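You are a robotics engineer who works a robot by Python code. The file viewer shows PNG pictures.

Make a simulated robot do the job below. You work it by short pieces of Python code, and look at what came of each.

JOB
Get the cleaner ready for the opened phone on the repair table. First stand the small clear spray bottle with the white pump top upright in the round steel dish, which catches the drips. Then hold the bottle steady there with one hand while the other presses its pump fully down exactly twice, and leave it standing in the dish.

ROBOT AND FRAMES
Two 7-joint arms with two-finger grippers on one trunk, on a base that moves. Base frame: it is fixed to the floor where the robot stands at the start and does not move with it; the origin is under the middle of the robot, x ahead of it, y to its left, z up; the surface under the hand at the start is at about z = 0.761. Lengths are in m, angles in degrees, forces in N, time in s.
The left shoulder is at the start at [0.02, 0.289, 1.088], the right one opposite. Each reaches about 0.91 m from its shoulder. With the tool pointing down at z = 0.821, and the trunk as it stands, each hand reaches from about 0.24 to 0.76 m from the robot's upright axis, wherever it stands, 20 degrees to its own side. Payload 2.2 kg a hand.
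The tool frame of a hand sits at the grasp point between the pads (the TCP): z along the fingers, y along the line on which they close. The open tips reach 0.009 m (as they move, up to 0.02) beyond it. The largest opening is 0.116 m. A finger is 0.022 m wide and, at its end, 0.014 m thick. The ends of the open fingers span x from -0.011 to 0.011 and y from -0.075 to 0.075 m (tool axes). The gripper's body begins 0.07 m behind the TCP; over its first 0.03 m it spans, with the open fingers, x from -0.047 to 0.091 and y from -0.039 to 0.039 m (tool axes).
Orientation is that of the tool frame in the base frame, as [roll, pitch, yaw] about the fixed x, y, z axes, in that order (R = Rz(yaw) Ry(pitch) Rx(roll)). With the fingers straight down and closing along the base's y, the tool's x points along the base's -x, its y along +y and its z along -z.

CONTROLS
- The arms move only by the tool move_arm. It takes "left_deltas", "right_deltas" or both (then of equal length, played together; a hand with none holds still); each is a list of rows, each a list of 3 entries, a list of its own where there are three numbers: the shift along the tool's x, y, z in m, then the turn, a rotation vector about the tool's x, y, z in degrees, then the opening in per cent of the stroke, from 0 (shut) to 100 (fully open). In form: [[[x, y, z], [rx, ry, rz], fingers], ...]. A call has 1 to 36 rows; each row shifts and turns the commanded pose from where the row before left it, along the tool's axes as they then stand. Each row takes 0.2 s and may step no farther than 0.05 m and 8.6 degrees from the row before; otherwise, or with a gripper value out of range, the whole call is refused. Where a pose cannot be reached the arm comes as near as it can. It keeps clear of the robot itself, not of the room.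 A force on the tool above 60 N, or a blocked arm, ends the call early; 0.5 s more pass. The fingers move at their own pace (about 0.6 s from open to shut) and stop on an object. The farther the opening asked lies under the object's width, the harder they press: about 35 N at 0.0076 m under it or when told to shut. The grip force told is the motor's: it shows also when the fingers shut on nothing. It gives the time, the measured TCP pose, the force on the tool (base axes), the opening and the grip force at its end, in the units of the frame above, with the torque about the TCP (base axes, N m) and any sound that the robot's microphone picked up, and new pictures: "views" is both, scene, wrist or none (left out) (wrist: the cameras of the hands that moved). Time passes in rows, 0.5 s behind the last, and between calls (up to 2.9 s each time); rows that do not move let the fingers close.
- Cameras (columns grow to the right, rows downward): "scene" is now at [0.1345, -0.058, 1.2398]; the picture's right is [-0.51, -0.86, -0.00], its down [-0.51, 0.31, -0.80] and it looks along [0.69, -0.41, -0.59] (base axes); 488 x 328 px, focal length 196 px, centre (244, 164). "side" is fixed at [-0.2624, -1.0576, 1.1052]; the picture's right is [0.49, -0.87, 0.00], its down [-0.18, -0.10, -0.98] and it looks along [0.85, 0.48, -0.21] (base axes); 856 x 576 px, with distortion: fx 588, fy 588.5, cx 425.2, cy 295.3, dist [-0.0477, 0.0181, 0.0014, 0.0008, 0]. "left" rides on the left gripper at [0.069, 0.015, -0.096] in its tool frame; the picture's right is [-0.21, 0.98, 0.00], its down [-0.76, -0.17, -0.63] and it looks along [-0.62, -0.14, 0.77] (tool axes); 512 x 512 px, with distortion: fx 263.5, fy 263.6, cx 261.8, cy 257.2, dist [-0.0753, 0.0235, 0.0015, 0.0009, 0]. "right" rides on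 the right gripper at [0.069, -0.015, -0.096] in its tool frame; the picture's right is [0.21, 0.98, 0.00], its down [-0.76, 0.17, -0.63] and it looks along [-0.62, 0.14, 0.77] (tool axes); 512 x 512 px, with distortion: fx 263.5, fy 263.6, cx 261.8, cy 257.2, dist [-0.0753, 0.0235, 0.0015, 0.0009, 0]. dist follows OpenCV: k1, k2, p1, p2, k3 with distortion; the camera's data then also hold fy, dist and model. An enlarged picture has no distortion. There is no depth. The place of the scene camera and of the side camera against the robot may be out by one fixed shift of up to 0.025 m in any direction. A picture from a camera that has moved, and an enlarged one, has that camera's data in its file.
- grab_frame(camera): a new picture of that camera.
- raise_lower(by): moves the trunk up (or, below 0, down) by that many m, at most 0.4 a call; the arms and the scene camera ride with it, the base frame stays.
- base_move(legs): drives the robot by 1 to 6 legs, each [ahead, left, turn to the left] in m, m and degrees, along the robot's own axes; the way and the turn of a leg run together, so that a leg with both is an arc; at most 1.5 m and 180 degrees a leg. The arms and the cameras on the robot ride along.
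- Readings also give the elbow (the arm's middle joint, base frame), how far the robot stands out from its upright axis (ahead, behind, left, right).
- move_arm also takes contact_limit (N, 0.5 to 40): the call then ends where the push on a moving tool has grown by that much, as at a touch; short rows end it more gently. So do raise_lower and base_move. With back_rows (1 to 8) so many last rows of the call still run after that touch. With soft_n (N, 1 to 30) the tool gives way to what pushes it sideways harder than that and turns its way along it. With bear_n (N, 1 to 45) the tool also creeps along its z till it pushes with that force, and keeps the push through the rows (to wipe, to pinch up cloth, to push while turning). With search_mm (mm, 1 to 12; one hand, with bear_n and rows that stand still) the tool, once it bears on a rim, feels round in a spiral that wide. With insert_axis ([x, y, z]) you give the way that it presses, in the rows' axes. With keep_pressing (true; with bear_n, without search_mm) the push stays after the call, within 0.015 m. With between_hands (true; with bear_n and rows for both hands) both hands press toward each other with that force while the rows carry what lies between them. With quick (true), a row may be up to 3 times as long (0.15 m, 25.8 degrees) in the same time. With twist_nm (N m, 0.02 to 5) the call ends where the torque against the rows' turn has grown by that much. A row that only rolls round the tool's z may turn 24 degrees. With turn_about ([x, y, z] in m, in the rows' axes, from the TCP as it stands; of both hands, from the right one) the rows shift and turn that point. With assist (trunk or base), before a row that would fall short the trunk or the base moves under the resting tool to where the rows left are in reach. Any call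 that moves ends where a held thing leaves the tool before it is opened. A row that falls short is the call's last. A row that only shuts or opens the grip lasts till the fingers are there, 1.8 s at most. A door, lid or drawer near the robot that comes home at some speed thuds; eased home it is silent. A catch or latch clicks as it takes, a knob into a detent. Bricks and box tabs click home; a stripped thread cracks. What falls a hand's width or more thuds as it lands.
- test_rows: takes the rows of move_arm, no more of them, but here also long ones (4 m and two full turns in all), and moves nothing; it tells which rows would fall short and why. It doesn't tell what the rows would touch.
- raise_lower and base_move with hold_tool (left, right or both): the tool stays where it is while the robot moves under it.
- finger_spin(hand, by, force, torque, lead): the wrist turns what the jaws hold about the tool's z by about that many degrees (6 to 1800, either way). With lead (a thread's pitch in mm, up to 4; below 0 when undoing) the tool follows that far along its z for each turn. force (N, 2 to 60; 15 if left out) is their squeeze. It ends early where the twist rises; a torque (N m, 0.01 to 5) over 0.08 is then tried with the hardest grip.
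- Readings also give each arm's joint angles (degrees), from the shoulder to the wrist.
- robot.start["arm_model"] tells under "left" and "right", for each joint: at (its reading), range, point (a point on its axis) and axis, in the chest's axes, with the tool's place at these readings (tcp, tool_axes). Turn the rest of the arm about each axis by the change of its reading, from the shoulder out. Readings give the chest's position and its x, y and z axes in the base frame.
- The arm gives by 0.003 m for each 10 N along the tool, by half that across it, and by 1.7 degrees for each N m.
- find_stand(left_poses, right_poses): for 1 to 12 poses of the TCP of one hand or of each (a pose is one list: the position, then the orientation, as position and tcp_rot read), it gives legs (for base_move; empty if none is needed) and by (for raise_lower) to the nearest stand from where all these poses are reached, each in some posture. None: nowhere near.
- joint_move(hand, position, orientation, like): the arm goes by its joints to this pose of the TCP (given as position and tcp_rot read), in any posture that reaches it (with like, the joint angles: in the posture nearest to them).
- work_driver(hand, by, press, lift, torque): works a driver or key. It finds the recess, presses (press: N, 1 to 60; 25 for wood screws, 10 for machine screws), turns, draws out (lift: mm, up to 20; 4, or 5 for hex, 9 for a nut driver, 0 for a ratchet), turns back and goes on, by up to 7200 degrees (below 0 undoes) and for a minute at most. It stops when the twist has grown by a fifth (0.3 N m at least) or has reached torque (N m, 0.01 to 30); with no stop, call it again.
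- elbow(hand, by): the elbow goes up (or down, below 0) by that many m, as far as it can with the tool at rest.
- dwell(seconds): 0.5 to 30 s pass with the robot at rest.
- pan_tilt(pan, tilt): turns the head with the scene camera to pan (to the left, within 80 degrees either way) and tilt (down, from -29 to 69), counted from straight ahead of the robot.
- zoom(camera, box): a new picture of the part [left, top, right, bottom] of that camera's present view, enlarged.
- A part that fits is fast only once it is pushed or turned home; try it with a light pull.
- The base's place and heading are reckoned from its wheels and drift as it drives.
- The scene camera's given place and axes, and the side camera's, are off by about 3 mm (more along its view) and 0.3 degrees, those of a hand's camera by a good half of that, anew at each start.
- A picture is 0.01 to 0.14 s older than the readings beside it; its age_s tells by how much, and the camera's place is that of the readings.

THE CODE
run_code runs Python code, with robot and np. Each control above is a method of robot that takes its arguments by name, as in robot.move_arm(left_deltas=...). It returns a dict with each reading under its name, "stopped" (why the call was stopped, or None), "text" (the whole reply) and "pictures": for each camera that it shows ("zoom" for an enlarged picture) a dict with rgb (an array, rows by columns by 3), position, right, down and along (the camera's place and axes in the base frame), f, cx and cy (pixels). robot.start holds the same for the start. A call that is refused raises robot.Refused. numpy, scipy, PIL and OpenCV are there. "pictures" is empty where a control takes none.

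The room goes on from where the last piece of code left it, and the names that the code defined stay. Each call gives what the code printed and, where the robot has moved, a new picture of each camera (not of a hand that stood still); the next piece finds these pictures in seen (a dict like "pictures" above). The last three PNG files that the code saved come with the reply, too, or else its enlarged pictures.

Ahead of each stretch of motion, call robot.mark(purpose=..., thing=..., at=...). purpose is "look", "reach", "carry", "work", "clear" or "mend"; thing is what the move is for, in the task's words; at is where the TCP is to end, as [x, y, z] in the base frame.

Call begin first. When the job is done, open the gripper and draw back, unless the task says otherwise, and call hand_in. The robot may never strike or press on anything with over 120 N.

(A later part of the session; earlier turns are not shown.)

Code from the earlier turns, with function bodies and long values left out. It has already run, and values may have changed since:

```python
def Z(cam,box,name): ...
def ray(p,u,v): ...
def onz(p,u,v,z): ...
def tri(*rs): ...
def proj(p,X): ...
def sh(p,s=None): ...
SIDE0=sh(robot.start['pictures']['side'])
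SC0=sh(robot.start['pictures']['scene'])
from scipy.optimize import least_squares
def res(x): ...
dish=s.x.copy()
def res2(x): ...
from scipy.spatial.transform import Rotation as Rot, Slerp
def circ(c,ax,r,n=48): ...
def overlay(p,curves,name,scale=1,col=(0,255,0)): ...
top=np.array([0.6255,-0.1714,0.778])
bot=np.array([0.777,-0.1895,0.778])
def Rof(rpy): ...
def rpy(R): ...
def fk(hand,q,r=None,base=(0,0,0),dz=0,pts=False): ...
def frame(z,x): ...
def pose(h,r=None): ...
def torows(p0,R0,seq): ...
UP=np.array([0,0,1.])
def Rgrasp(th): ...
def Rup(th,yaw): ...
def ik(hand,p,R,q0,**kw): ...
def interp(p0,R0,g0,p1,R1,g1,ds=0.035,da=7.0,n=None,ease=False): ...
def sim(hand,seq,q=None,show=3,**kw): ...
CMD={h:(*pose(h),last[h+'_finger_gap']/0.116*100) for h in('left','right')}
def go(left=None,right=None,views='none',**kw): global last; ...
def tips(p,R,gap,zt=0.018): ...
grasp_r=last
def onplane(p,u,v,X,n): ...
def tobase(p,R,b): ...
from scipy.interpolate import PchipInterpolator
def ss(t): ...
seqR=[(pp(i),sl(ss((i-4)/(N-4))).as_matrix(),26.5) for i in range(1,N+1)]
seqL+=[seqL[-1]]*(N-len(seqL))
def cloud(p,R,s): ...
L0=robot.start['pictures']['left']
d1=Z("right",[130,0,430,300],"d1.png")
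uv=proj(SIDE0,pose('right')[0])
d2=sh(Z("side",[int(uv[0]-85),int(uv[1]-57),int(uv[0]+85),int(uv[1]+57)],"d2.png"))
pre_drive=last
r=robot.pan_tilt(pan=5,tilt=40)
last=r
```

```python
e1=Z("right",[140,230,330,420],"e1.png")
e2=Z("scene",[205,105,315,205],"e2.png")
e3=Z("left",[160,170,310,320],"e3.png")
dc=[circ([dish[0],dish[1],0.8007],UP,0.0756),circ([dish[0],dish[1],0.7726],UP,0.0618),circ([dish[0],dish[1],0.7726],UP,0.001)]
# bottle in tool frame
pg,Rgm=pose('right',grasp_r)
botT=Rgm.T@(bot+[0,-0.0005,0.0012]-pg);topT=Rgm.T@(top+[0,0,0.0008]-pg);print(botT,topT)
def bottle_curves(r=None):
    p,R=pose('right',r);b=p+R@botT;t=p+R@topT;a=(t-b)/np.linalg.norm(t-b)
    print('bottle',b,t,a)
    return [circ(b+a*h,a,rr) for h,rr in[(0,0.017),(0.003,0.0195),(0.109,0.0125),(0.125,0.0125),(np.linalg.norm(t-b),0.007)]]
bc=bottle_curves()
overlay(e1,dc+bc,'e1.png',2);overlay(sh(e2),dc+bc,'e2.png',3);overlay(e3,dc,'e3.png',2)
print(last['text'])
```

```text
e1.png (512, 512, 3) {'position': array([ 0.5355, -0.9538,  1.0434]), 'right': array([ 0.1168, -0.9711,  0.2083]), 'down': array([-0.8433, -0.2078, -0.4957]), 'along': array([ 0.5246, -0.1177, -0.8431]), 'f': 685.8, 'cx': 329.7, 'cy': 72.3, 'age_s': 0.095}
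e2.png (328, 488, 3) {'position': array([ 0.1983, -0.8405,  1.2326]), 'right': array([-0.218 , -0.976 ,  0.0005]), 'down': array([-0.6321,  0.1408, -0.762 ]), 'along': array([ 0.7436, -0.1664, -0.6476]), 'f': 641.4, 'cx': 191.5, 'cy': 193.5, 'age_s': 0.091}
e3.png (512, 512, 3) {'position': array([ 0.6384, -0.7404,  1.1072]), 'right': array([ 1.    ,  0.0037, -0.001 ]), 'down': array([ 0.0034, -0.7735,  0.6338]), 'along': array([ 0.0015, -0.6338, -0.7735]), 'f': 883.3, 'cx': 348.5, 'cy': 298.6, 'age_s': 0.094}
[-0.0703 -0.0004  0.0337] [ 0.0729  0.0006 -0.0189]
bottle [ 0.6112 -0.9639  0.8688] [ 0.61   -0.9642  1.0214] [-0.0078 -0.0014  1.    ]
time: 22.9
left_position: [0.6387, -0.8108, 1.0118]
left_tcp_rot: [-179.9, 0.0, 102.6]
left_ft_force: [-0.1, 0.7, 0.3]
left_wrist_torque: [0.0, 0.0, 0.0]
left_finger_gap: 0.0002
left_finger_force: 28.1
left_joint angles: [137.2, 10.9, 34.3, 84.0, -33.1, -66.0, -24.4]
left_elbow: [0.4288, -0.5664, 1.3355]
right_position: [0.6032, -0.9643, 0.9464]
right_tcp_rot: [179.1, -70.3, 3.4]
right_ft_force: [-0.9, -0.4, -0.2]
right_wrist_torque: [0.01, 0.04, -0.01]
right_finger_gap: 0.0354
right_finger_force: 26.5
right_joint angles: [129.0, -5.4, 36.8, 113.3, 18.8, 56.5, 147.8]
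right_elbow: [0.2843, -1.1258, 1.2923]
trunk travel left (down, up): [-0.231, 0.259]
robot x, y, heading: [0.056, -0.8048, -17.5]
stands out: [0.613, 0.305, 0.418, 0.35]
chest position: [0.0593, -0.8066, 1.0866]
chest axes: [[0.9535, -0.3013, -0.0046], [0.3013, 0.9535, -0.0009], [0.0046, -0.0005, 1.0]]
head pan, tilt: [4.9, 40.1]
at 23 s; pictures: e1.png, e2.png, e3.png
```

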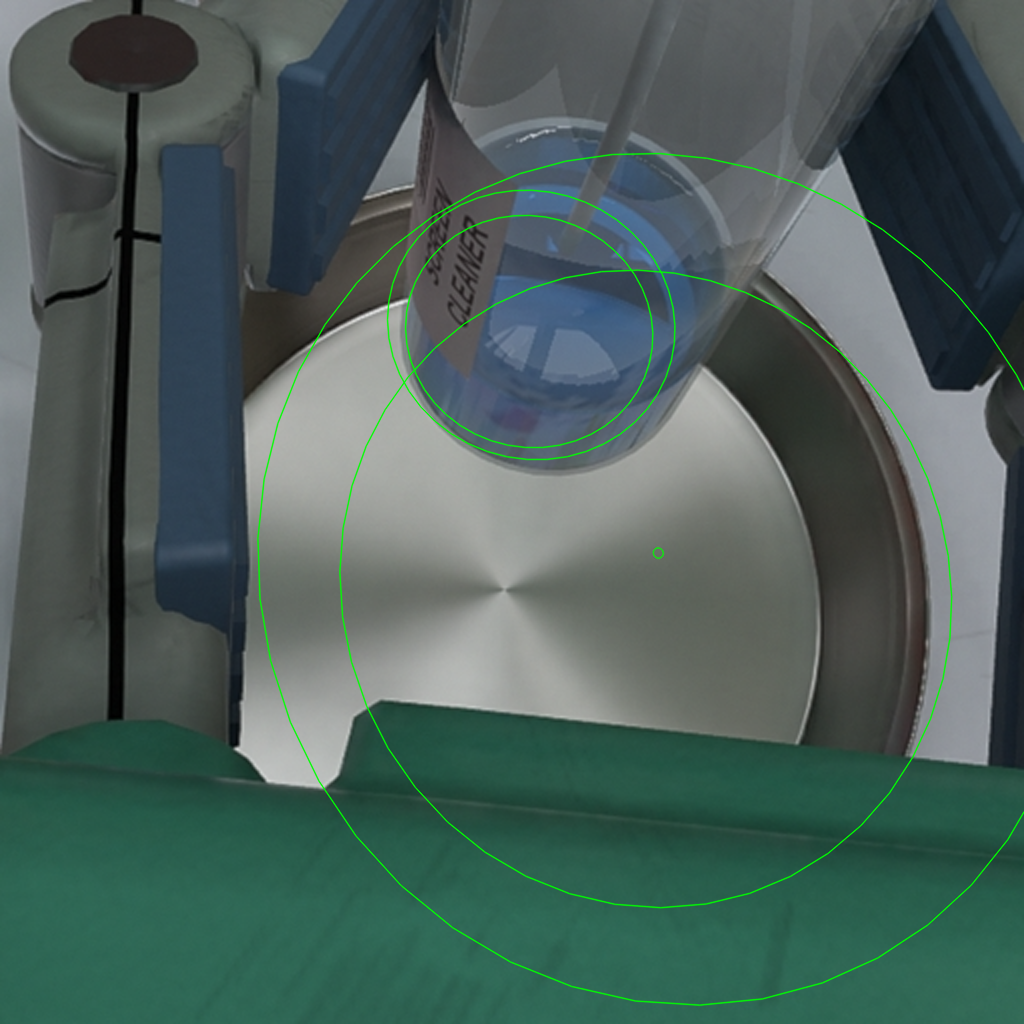

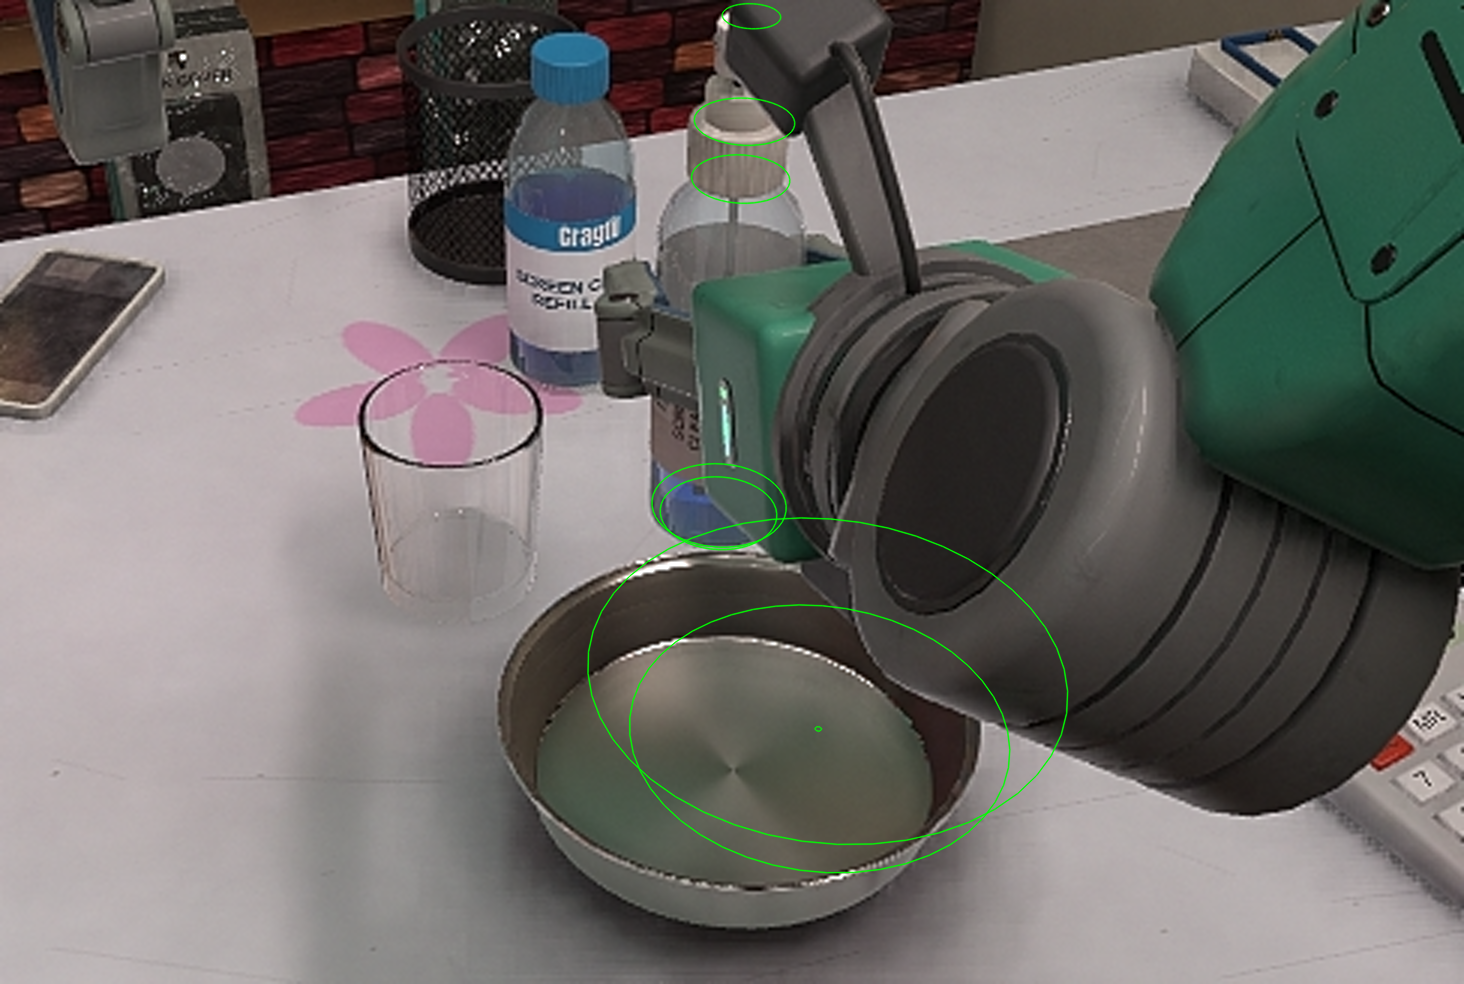

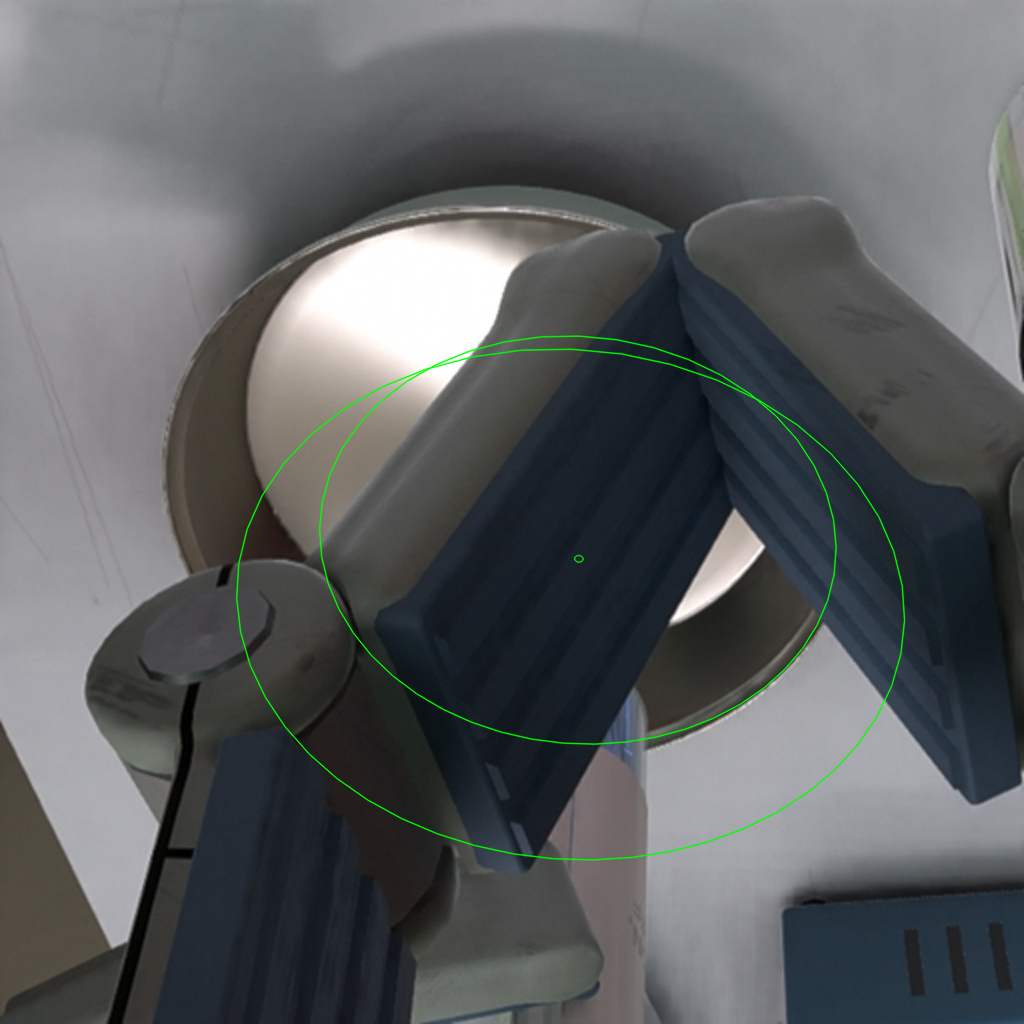

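```python
print(onz(e1,252,294.5,0.7726),tri(ray(e1,252,294.5),ray(sh(e2),734/3,770/3)))
rimR=[(412,186),(345,206),(766,267),(840,351),(903,470),(930,620),(911,755)]
rimL=[(163,460),(180,566),(200,342),(300,252),(480,205),(600,222),(822,625),(740,705),(650,749)]
flR=[(245,402),(320,335),(405,300),(705,366),(780,460),(820,600),(802,742)]
flL=[(247,400),(280,296),(270,510),(672,624),(762,548)]
def res(x):
    r=[]
    for p,pts,z,rad in((e1,rimR,x[2],x[3]),(e3,rimL,x[2],x[3]),(e1,flR,x[4],x[5]),(e3,flL,x[4],x[5])):
        for u,v in pts:
            q=onz(p,u/2-.25,v/2-.25,z);r.append(np.hypot(*(q[:2]-x[:2]))-rad)
    return r
s=least_squares(res,[0.6,-0.97,0.8,0.076,0.772,0.062]);print(s.x,np.abs(s.fun).max());dish2=s.x
# bottle axis in tool frame from silhouettes
def totool(p,r):
    t,R=pose('right',r);q=dict(p);q['position']=R.T@(p['position']-t)
    for k in('right','down','along'):q[k]=R.T@p[k]
    return q
d1T,d2T,e1T=totool(d1,pre_drive),totool(d2,pre_drive),totool(e1,last)
sil=[(d1T,0,[(292,88),(272,165),(380,112),(349,188)]),(d1T,1,[(216,243),(205,300),(341,275),(315,325)]),
(e1T,2,[(428/2,88/2),(402/2,325/2),(690/2,392/2),(800/2,212/2)]),
(d2T,0,[(415.5,122),(417,141),(448.5,120),(450.5,140)]),(d2T,1,[(468.5,182),(470.5,207)]),(d2T,2,[(402,335),(413,450),(500,335),(507,448)])]
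def axis(x):
    a=topT-botT;a/=np.linalg.norm(a);u=np.array([0,1,0.]);w=np.cross(a,u)
    return botT+u*x[0]+w*x[1],topT+u*x[2]+w*x[3]
def res(x):
    b,t=axis(x);a=(t-b)/np.linalg.norm(t-b);r=[]
    for p,k,pts in sil:
        for u,v in pts:
            o,d=ray(p,u,v)
            if p is d2T:o=o+p['right']*x[7]
            n=np.cross(d,a);r.append(abs((o-b)@n)/np.linalg.norm(n)-x[4+k])
    return r+[x[7]*0.1]
s=least_squares(res,[0,0,0,0,0.007,0.013,0.02,0]);print(s.x,np.round(s.fun*1000,2))
b_,t_=axis(s.x);print(b_,t_);p,R=pose('right');print(p+R@b_,p+R@t_,R@(t_-b_)/0.1526)
```

```text
[ 0.5983 -0.9736  0.7726] (array([ 0.5992, -0.9725,  0.7705]), [0.0013011048815826974, 0.0013011048815825934])
[ 0.5988 -0.9737  0.7963  0.0762  0.767   0.0647] 0.0018445794427436046
[ 0.0026 -0.0038  0.      0.0021  0.0067  0.0126  0.0196 -0.0006] [-0.27 -0.33  0.2   0.38  0.48  0.52 -0.33 -0.6  -0.36 -0.03 -0.14  0.49
 -0.01  0.06 -0.07  0.04 -0.01 -0.06  0.1  -0.16  0.56 -0.47 -0.06]
[-0.0717  0.0022  0.0301] [ 0.0737  0.0006 -0.0169]
[ 0.6075 -0.9667  0.8688] [ 0.6121 -0.9641  1.0215] [0.0299 0.0171 1.0004]
at 23 s; pictures: none, as the robot has not moved
```

```python
CMD['right']=(*pose('right'),26.5);CMD['left']=(*pose('left'),0)
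p,R=pose('right')
RP=Rup(20,2.6)
P1=p+np.array([-0.011,-0.0088,-0.088])
robot.mark(purpose="carry",thing="small clear spray bottle",at=(P1-[0,0,0.01]).tolist())
r=go(right=interp(*CMD['right'],P1,RP,26.5,n=6,ease=True))
r=go(right=interp(*CMD['right'],P1-[0,0,0.018],RP,26.5,n=12),contact_limit=3.5)
bc=bottle_curves()
```

```text
time: 24.5
left_position: [0.6385, -0.811, 1.0118]
left_tcp_rot: [180.0, 0.0, 102.6]
left_ft_force: [-0.5, 0.5, 0.4]
left_wrist_torque: [-0.01, 0.0, 0.01]
left_finger_gap: 0.0002
left_finger_force: 28.1
left_joint angles: [137.2, 10.9, 34.3, 84.1, -33.1, -65.8, -24.3]
left_elbow: [0.4292, -0.5673, 1.3366]
right_position: [0.5906, -0.9741, 0.8588]
right_tcp_rot: [-179.3, -69.7, 1.9]
right_ft_force: [0.1, 0.2, 0.3]
right_wrist_torque: [-0.01, 0.0, -0.02]
right_finger_gap: 0.0354
right_finger_force: 27.2
right_joint angles: [115.1, -3.9, 34.8, 111.3, 10.3, 64.8, 147.6]
right_elbow: [0.3192, -1.1479, 1.2185]
right joints allow a turn about the tool's z of: [150.0, -40.0]
trunk travel left (down, up): [-0.231, 0.259]
robot x, y, heading: [0.0559, -0.8048, -17.5]
stands out: [0.613, 0.305, 0.418, 0.351]
chest position: [0.0601, -0.807, 1.086]
chest axes: [[0.9535, -0.3013, -0.0047], [0.3013, 0.9535, -0.0008], [0.0047, -0.0007, 1.0]]
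head pan, tilt: [5.0, 40.1]
time: 26.5
left_position: [0.6386, -0.8108, 1.0117]
left_tcp_rot: [-179.9, 0.0, 102.6]
left_ft_force: [-0.2, -1.0, 0.1]
left_wrist_torque: [-0.02, -0.03, 0.01]
left_finger_gap: 0.0002
left_finger_force: 28.3
left_joint angles: [137.2, 10.9, 34.3, 84.0, -33.1, -65.9, -24.3]
left_elbow: [0.4251, -0.5698, 1.3372]
right_position: [0.5924, -0.9744, 0.8515]
right_tcp_rot: [179.9, -69.9, 2.6]
right_ft_force: [-1.0, 0.4, -0.8]
right_wrist_torque: [-0.02, 0.01, 0.0]
right_finger_gap: 0.0354
right_finger_force: 27.7
right_joint angles: [113.9, -4.3, 34.6, 110.7, 9.9, 65.5, 147.4]
right_elbow: [0.3253, -1.145, 1.2107]
right joints allow a turn about the tool's z of: [150.0, -40.0]
trunk travel left (down, up): [-0.232, 0.258]
robot x, y, heading: [0.0559, -0.8048, -17.5]
stands out: [0.613, 0.305, 0.418, 0.351]
chest position: [0.06, -0.8068, 1.0859]
chest axes: [[0.9535, -0.3013, -0.0046], [0.3013, 0.9535, -0.0009], [0.0046, -0.0005, 1.0]]
head pan, tilt: [5.0, 40.1]
stopped in row 7 (right hand): the force on the tool changed by as much as was asked; the commanded pose now lies on the row's line, as far along as the tool got
bottle [ 0.5998 -0.9737  0.7739] [ 0.5998 -0.9746  0.9265] [-0.0006 -0.0058  1.    ]
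at 26 s; pictures: scene, right, side
```

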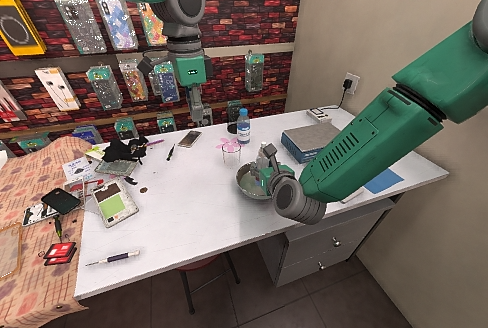

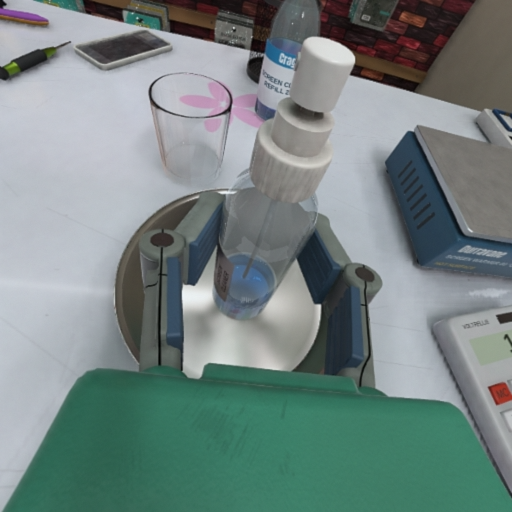

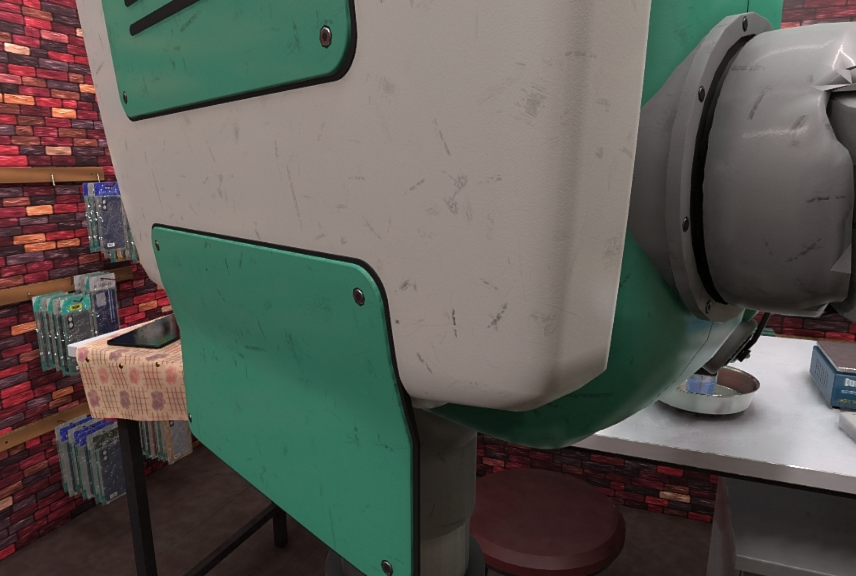

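```python
f1=Z("side",[635,330,775,424],"f1.png")
f2=Z("scene",[215,135,305,205],"f2.png")
f3=Z("right",[250,0,390,140],"f3.png")
```

```text
f1.png (575, 856, 3) {'position': array([-0.2624, -1.0576,  1.1052]), 'right': array([ 0.4878, -0.8729,  0.    ]), 'down': array([-0.1846, -0.1031, -0.9774]), 'along': array([ 0.8532,  0.4768, -0.2114]), 'f': 3493.6, 'cx': -1253.1, 'cy': -202.7, 'age_s': 0.087}
f2.png (328, 488, 3) {'position': array([ 0.1982, -0.8405,  1.2333]), 'right': array([-0.2179, -0.976 ,  0.0005]), 'down': array([-0.6321,  0.1407, -0.762 ]), 'along': array([ 0.7436, -0.1663, -0.6476]), 'f': 916.3, 'cx': 169.0, 'cy': 135.9, 'age_s': 0.075}
f3.png (512, 512, 3) {'position': array([ 0.5254, -0.9625,  0.9491]), 'right': array([ 0.1166, -0.9722,  0.2033]), 'down': array([-0.8449, -0.2047, -0.4942]), 'along': array([ 0.5221, -0.1141, -0.8452]), 'f': 869.4, 'cx': 52.4, 'cy': 905.1, 'age_s': 0.079}
at 26 s; pictures: f1.png, f2.png, f3.png
```

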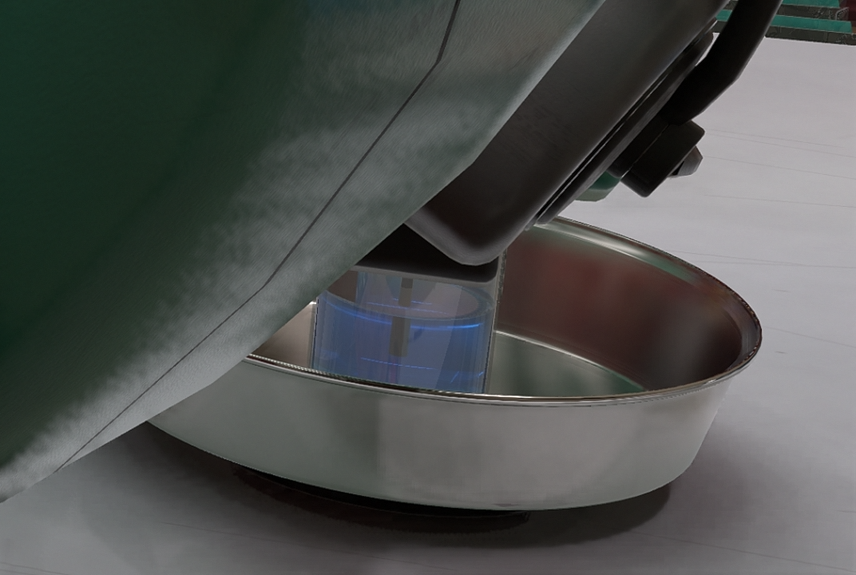

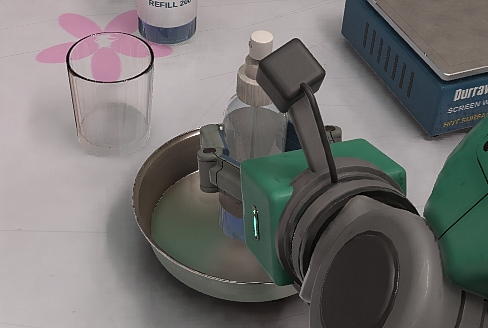

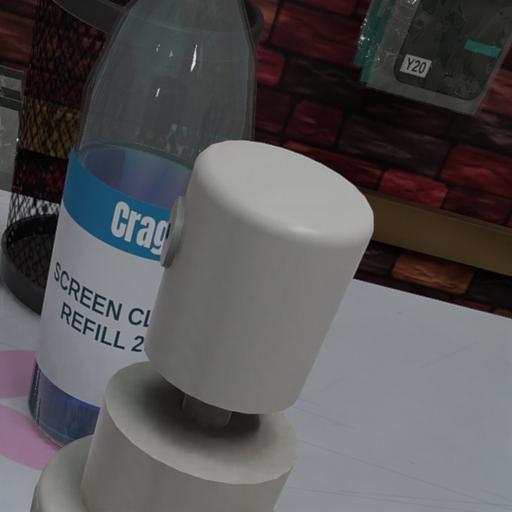

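```python
Lc=robot.grab_frame(camera='left')['pictures']['left']
pl,Rl=pose('left')
for uv in((187,263),(329,237),(172,270),(351,238),(259,203),(249,201),(275,198)):
    print(uv,Rl.T@(onplane(Lc,*uv,pl+Rl[:,0]*0.0115,Rl[:,0])-pl))
print('top',tri(ray(f3,283,184),ray(sh(f2),261,37)))
p,R=pose('right');T=p+R@topT;print(T,p+R@t_)
A=np.array([T[0]+0.0005,T[1],T[2]+0.033])
RL2=Rof([180,0,110])
pp=PchipInterpolator([0,5,9],[pl,[0.615,-0.925,0.995],A])
sl=Slerp([0,1],Rot.from_matrix([Rl,RL2]))
seqL=[(pp(9*ss(i/9)),sl(ss(i/9)).as_matrix(),0) for i in range(1,10)]
print([s[0] for s in seqL])
print(robot.test_rows(left_deltas=torows(pl,Rl,seqL+[(A-[0,0,0.03],RL2,0)]))['text'])
```

```text
(187, 263) [ 0.0115 -0.0268 -0.0197]
(329, 237) [ 0.0115  0.0267 -0.019 ]
(172, 270) [ 0.0115 -0.0323 -0.0224]
(351, 238) [ 0.0115  0.0338 -0.0217]
(259, 203) [0.0115 0.001  0.0169]
(249, 201) [ 0.0115 -0.004   0.0211]
(275, 198) [0.0115 0.0088 0.0188]
top (array([ 0.5975, -0.9727,  0.9265]), [0.001543154305232443, 0.0015431543052324653])
[ 0.5998 -0.9746  0.9265] [ 0.6018 -0.9745  0.9265]
[array([ 0.6348, -0.831 ,  1.0111]), array([ 0.6301, -0.8554,  1.009 ]), array([ 0.625 , -0.8812,  1.0054]), array([ 0.6197, -0.9056,  1.0003]), array([ 0.6146, -0.9266,  0.9945]), array([ 0.6099, -0.944 ,  0.9868]), array([ 0.6059, -0.9581,  0.9772]), array([ 0.6027, -0.9682,  0.9675]), array([ 0.6003, -0.9746,  0.9595])]
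every row is in reach
at 26 s; pictures: scene, side
```

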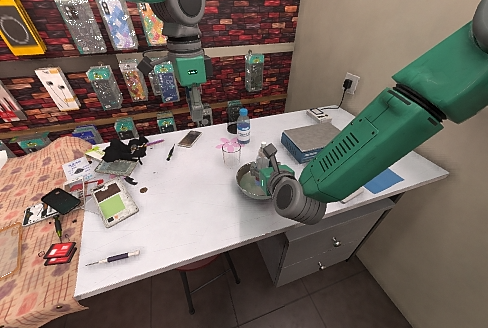

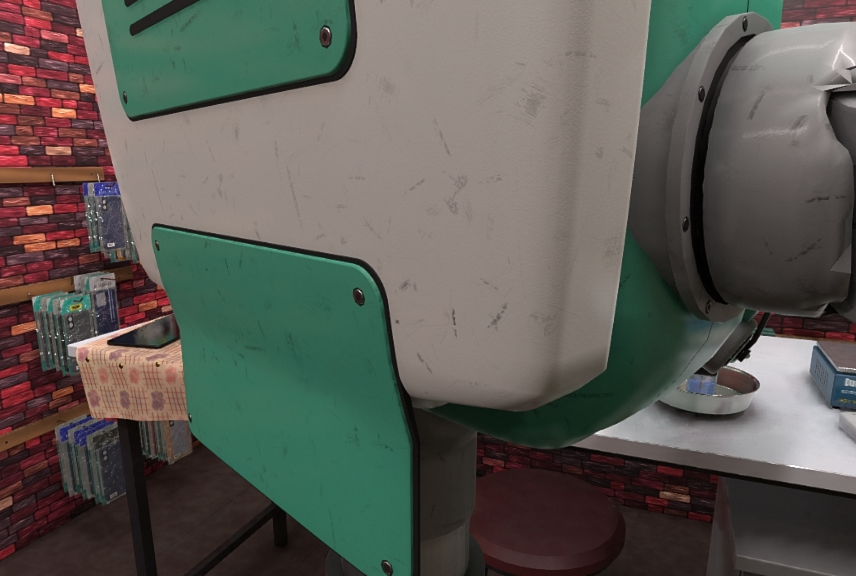

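```python
robot.mark(purpose="reach",thing="pump of the spray bottle",at=A.tolist())
p,R,g=CMD['right']
seqR=[(p-[0,0,0.0008*min(1,i/2)],R,26.5) for i in range(1,10)]
r=go(left=seqL,right=seqR)
g1=Z("right",[250,0,390,140],"g1.png")
g2=Z("left",[190,110,330,250],"g2.png")
g3=Z("scene",[230,120,300,170],"g3.png")
```

```text
time: 29.4
left_position: [0.6006, -0.9756, 0.9602]
left_tcp_rot: [179.9, 0.2, 110.0]
left_ft_force: [0.1, -0.2, -0.7]
left_wrist_torque: [0.05, -0.01, 0.01]
left_finger_gap: 0.0002
left_finger_force: 28.1
left_joint angles: [126.8, -10.1, 36.8, 66.1, -25.7, -65.8, -10.5]
left_elbow: [0.4216, -0.7026, 1.2791]
right_position: [0.5922, -0.9749, 0.8514]
right_tcp_rot: [-179.8, -69.9, 2.4]
right_ft_force: [0.2, 0.4, 1.4]
right_wrist_torque: [0.02, -0.04, 0.03]
right_finger_gap: 0.0354
right_finger_force: 26.9
right_joint angles: [113.8, -4.3, 34.6, 110.7, 9.8, 65.7, 147.5]
right_elbow: [0.3253, -1.145, 1.2107]
left joints allow a turn about the tool's z of: [180.0, -70.0]
right joints allow a turn about the tool's z of: [150.0, -40.0]
trunk travel left (down, up): [-0.232, 0.258]
robot x, y, heading: [0.0559, -0.8048, -17.5]
stands out: [0.626, 0.305, 0.355, 0.352]
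chest position: [0.059, -0.8073, 1.088]
chest axes: [[0.9535, -0.3013, -0.0045], [0.3013, 0.9535, 0.0002], [0.0043, -0.0015, 1.0]]
head pan, tilt: [5.0, 40.1]
g1.png (512, 512, 3) {'position': array([ 0.5238, -0.9633,  0.947 ]), 'right': array([ 0.1169, -0.9727,  0.2006]), 'down': array([-0.8448, -0.2036, -0.4948]), 'along': array([ 0.5221, -0.1117, -0.8455]), 'f': 869.4, 'cx': 52.4, 'cy': 905.1, 'age_s': 0.082}
g2.png (512, 512, 3) {'position': array([ 0.5907, -0.9043,  1.0545]), 'right': array([0.991 , 0.1338, 0.0016]), 'down': array([ 0.1024, -0.7658,  0.6349]), 'along': array([ 0.0862, -0.629 , -0.7727]), 'f': 933.1, 'cx': 263.0, 'cy': 537.3, 'age_s': 0.081}
g3.png (328, 488, 3) {'position': array([ 0.1978, -0.8418,  1.2334]), 'right': array([-0.2179, -0.976 , -0.0006]), 'down': array([-0.6318,  0.1415, -0.7621]), 'along': array([ 0.7438, -0.1657, -0.6475]), 'f': 1282.8, 'cx': 106.2, 'cy': 288.6, 'age_s': 0.078}
at 29 s; pictures: scene, left, side, g1.png, g2.png, g3.png
```

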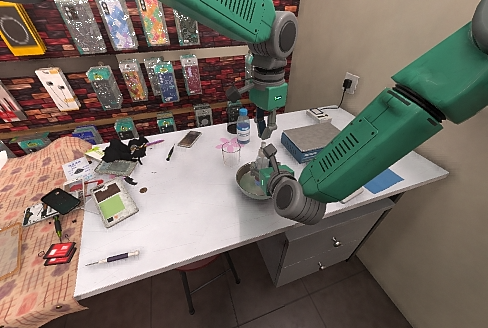

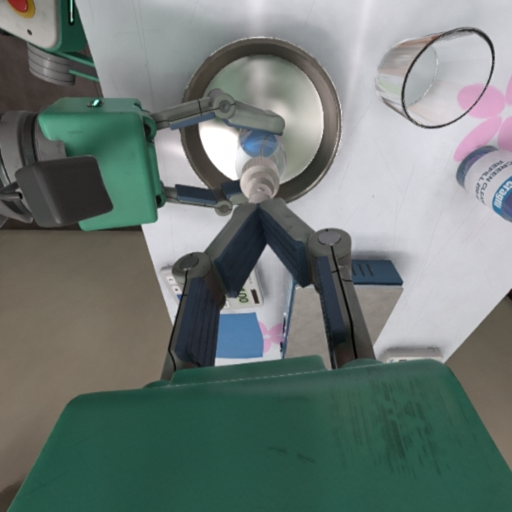

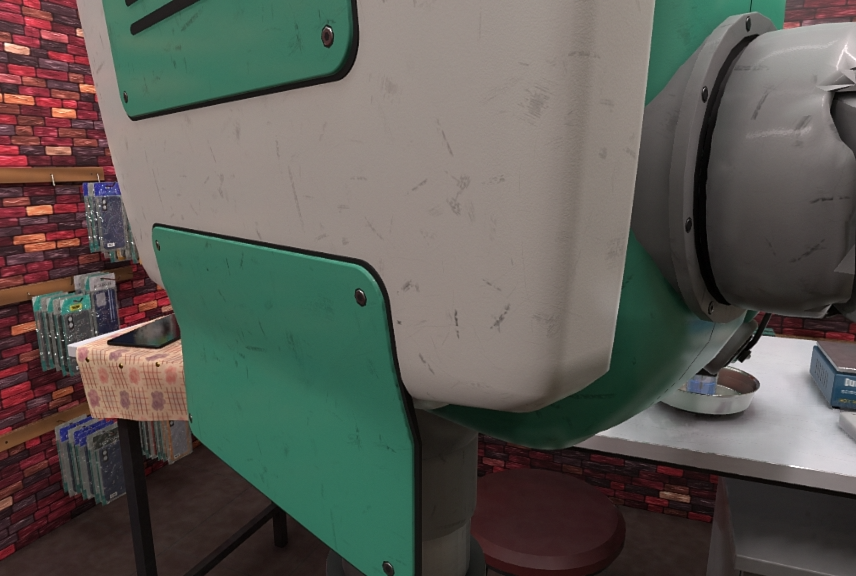

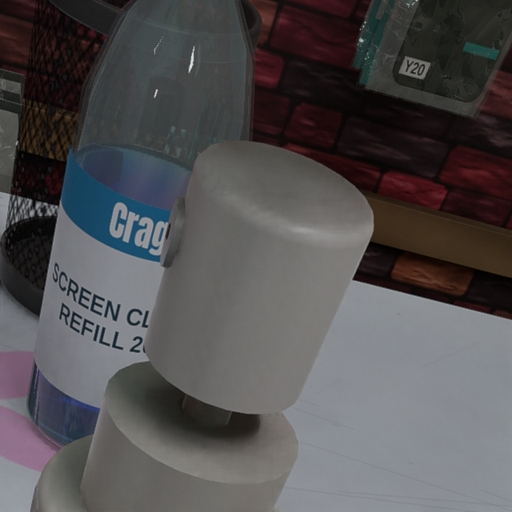

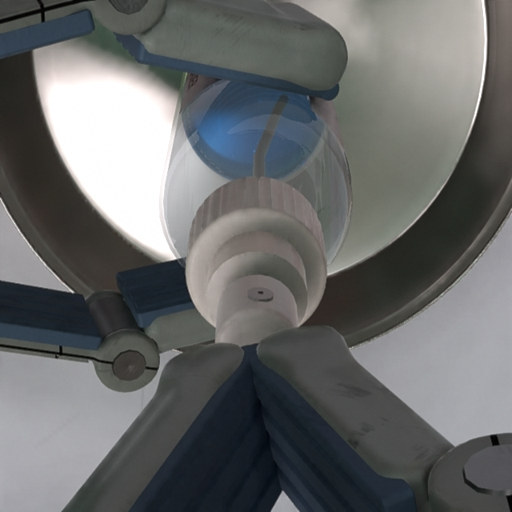

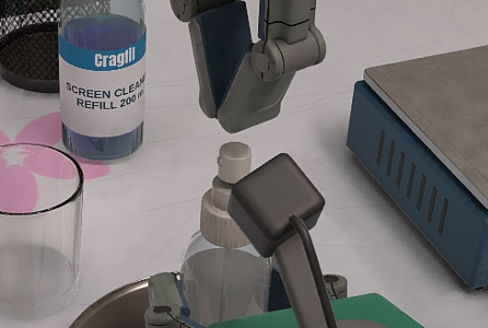

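```python
pl,Rl=pose('left')
Tt,e=tri(ray(g1,283,184),ray(g2,257,347));print(Tt,e,Rl.T@(Tt-pl))
print(Rl.T@(onz(g2,257,347,0.9265)-pl))
print('seam',Rl.T@(onplane(g2,251,348,pl+Rl[:,0]*0.011,Rl[:,0])-pl))
print('cam in tool',Rl.T@(g2['position']-pl), pose('right')[1].T@(g1['position']-pose('right')[0]))
Tb=Tt.copy()
cur=[circ(Tb-UP*h,UP,rr) for h,rr in((0,0.0067),(0.0135,0.0067),(0.0185,0.0085),(0.027,0.0125))]
overlay(g1,cur,'o1.png')
overlay(sh(g3),cur+[np.array([pl,pl-UP*0.034])]+tips(pl,Rl,0,0.02),'o2.png',2)
```

```text
[ 0.5993 -0.9744  0.9235] [0.001141507223519808, 0.0011415072235199217] [ 0.0017 -0.0009  0.0367]
[ 0.0045 -0.0001  0.0337]
seam [0.011  0.0006 0.021 ]
cam in tool [ 0.0701  0.0152 -0.0945] [ 0.0665 -0.0148 -0.0965]
at 29 s; pictures: o1.png, o2.png
```

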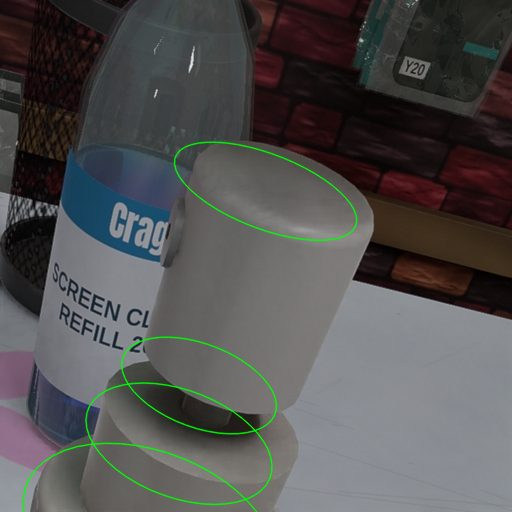

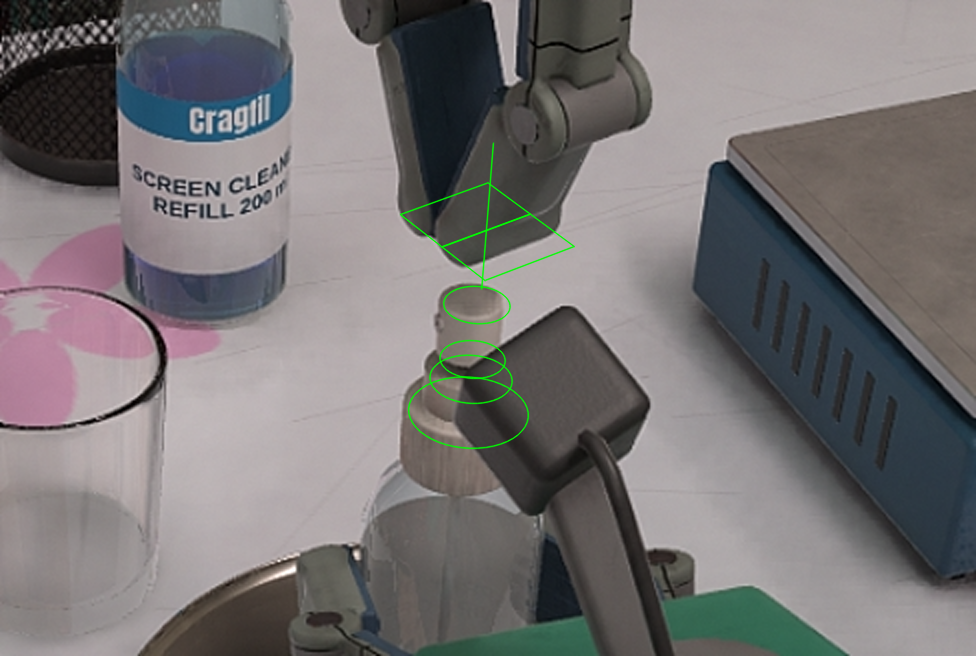

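```python
p,R,g=CMD['left']
H=p+R@np.array([0.0018,-0.0012,0.009])
Dn=H-UP*0.0165
robot.mark(purpose="work",thing="pump of the spray bottle",at=[float(H[0]),float(H[1]),0.940])
r=go(left=interp(p,R,0,H,R,0,n=2)+interp(H,R,0,Dn,R,0,n=6)+[(Dn,R,0)]*2)
h1=Z("right",[250,0,390,140],"h1.png")
h2=Z("left",[190,110,330,250],"h2.png")
h3=Z("scene",[230,120,300,170],"h3.png")
```

```text
time: 31.5
left_position: [0.5977, -0.9735, 0.9402]
left_tcp_rot: [179.8, 0.4, 110.1]
left_ft_force: [0.3, -0.8, 11.4]
left_mean force: [0.65, -0.04, 11.17]
left_wrist_torque: [-0.04, 0.02, -0.01]
left_finger_gap: 0.0002
left_finger_force: 28.5
left_joint angles: [125.3, -9.7, 37.0, 67.8, -27.6, -63.1, -9.2]
left_elbow: [0.4282, -0.7037, 1.2713]
right_position: [0.5902, -0.974, 0.8504]
right_tcp_rot: [179.7, -70.1, 2.7]
right_ft_force: [0.0, 0.0, -0.8]
right_mean force: [-0.61, -0.06, -0.68]
right_wrist_torque: [-0.07, -0.04, 0.0]
right_finger_gap: 0.0354
right_finger_force: 26.8
right_joint angles: [113.7, -4.4, 34.5, 110.5, 9.8, 65.6, 147.4]
right_elbow: [0.3259, -1.1475, 1.2093]
left joints allow a turn about the tool's z of: [180.0, -70.0]
trunk travel left (down, up): [-0.232, 0.258]
robot x, y, heading: [0.0559, -0.8048, -17.5]
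stands out: [0.623, 0.305, 0.354, 0.352]
chest position: [0.0573, -0.8063, 1.088]
chest axes: [[0.9535, -0.3013, -0.0035], [0.3013, 0.9535, 0.0003], [0.0032, -0.0013, 1.0]]
head pan, tilt: [5.0, 40.1]
heard: click
h1.png (512, 512, 3) {'position': array([ 0.5234, -0.962 ,  0.9481]), 'right': array([ 0.116 , -0.972 ,  0.2047]), 'down': array([-0.844 , -0.2051, -0.4956]), 'along': array([ 0.5237, -0.1153, -0.844 ]), 'f': 869.4, 'cx': 52.4, 'cy': 905.1, 'age_s': 0.068}
h2.png (512, 512, 3) {'position': array([ 0.5879, -0.9022,  1.0354]), 'right': array([0.9908, 0.1351, 0.0041]), 'down': array([ 0.1014, -0.7633,  0.638 ]), 'along': array([ 0.0892, -0.6317, -0.77  ]), 'f': 933.1, 'cx': 263.0, 'cy': 537.3, 'age_s': 0.067}
h3.png (328, 488, 3) {'position': array([ 0.1966, -0.8416,  1.2335]), 'right': array([-0.2179, -0.976 , -0.0006]), 'down': array([-0.6311,  0.1414, -0.7628]), 'along': array([ 0.7445, -0.1658, -0.6467]), 'f': 1282.8, 'cx': 106.2, 'cy': 288.6, 'age_s': 0.064}
at 32 s; pictures: scene, left, side, h1.png, h2.png, h3.png
```

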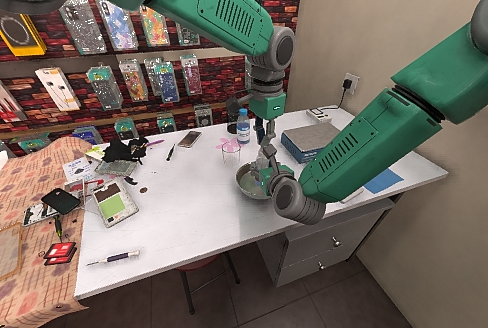

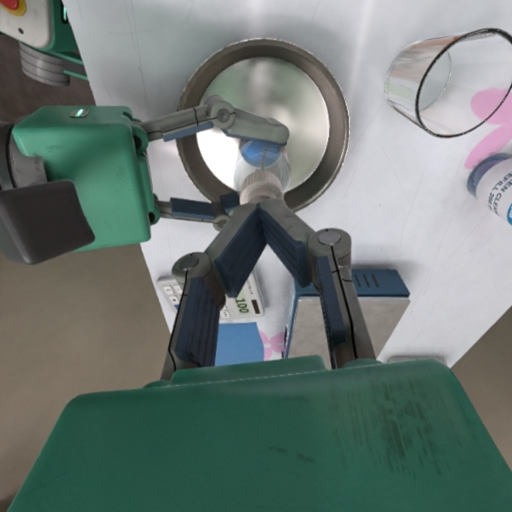

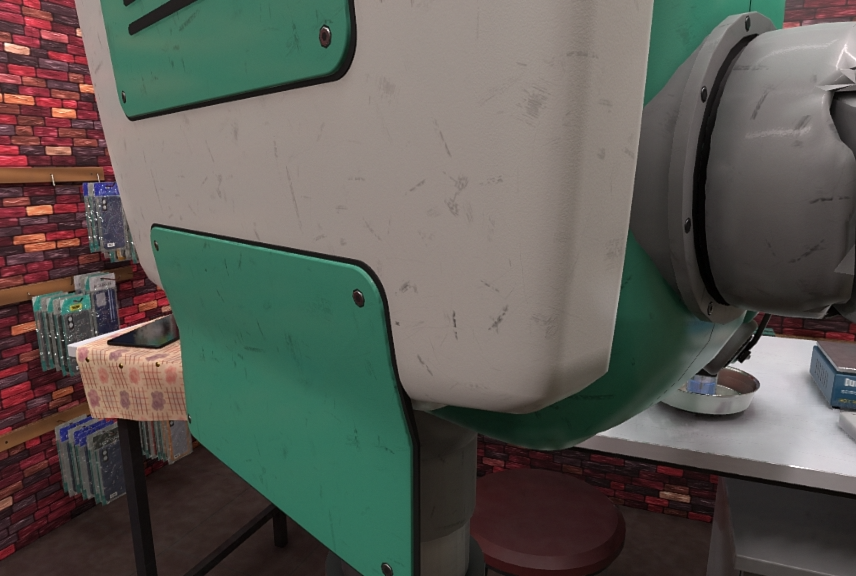

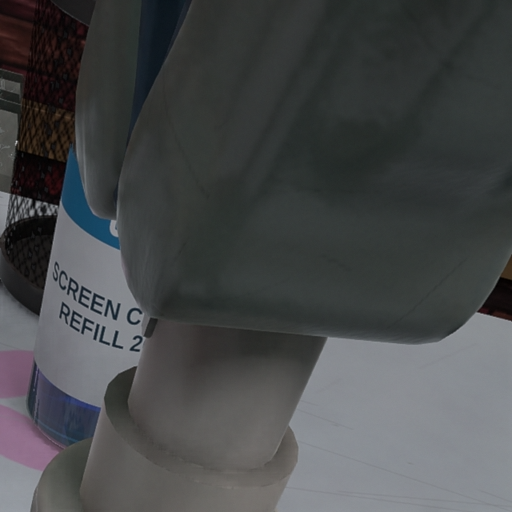

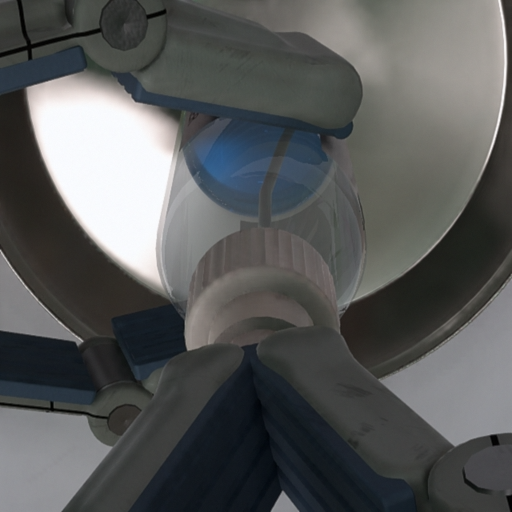

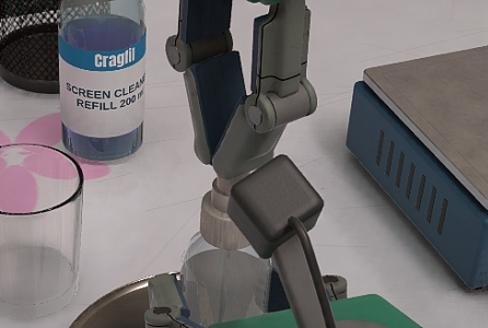

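```python
Dn2=Dn-UP*0.0025
robot.mark(purpose="work",thing="pump of the spray bottle",at=H.tolist())
r=go(left=[(Dn2,R,0),(Dn2,R,0)]+interp(Dn2,R,0,H+UP*0.001,R,0,n=4))
i1=Z("right",[250,0,390,140],"i1.png")
i3=Z("scene",[230,120,300,170],"i3.png")
```

```text
time: 33.1
left_position: [0.598, -0.9749, 0.9524]
left_tcp_rot: [-179.9, 0.2, 110.0]
left_ft_force: [-0.3, -0.3, 0.1]
left_wrist_torque: [-0.02, 0.0, 0.02]
left_finger_gap: 0.0002
left_finger_force: 28.6
left_joint angles: [126.3, -9.7, 37.3, 67.0, -27.0, -64.9, -9.6]
left_elbow: [0.4259, -0.7041, 1.2757]
right_position: [0.5916, -0.9742, 0.8518]
right_tcp_rot: [-179.9, -70.0, 2.4]
right_ft_force: [-1.1, -0.6, 1.0]
right_wrist_torque: [-0.04, -0.01, 0.02]
right_finger_gap: 0.0354
right_finger_force: 27.2
right_joint angles: [113.9, -4.3, 34.6, 110.7, 9.8, 65.6, 147.5]
right_elbow: [0.3262, -1.1469, 1.2087]
left joints allow a turn about the tool's z of: [180.0, -70.0]
trunk travel left (down, up): [-0.232, 0.258]
robot x, y, heading: [0.056, -0.8048, -17.5]
stands out: [0.624, 0.305, 0.355, 0.352]
chest position: [0.0599, -0.8066, 1.0876]
chest axes: [[0.9535, -0.3013, -0.0046], [0.3013, 0.9535, 0.0002], [0.0043, -0.0016, 1.0]]
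head pan, tilt: [5.0, 40.1]
i1.png (512, 512, 3) {'position': array([ 0.5243, -0.9633,  0.9482]), 'right': array([ 0.1171, -0.9726,  0.2008]), 'down': array([-0.8442, -0.204 , -0.4956]), 'along': array([ 0.5231, -0.1114, -0.845 ]), 'f': 869.4, 'cx': 52.4, 'cy': 905.1, 'age_s': 0.07}
i3.png (328, 488, 3) {'position': array([ 0.1979, -0.8418,  1.2332]), 'right': array([-0.2179, -0.976 , -0.0006]), 'down': array([-0.6319,  0.1415, -0.7621]), 'along': array([ 0.7438, -0.1656, -0.6475]), 'f': 1282.8, 'cx': 106.2, 'cy': 288.6, 'age_s': 0.066}
at 33 s; pictures: scene, left, side, i1.png, i3.png
```

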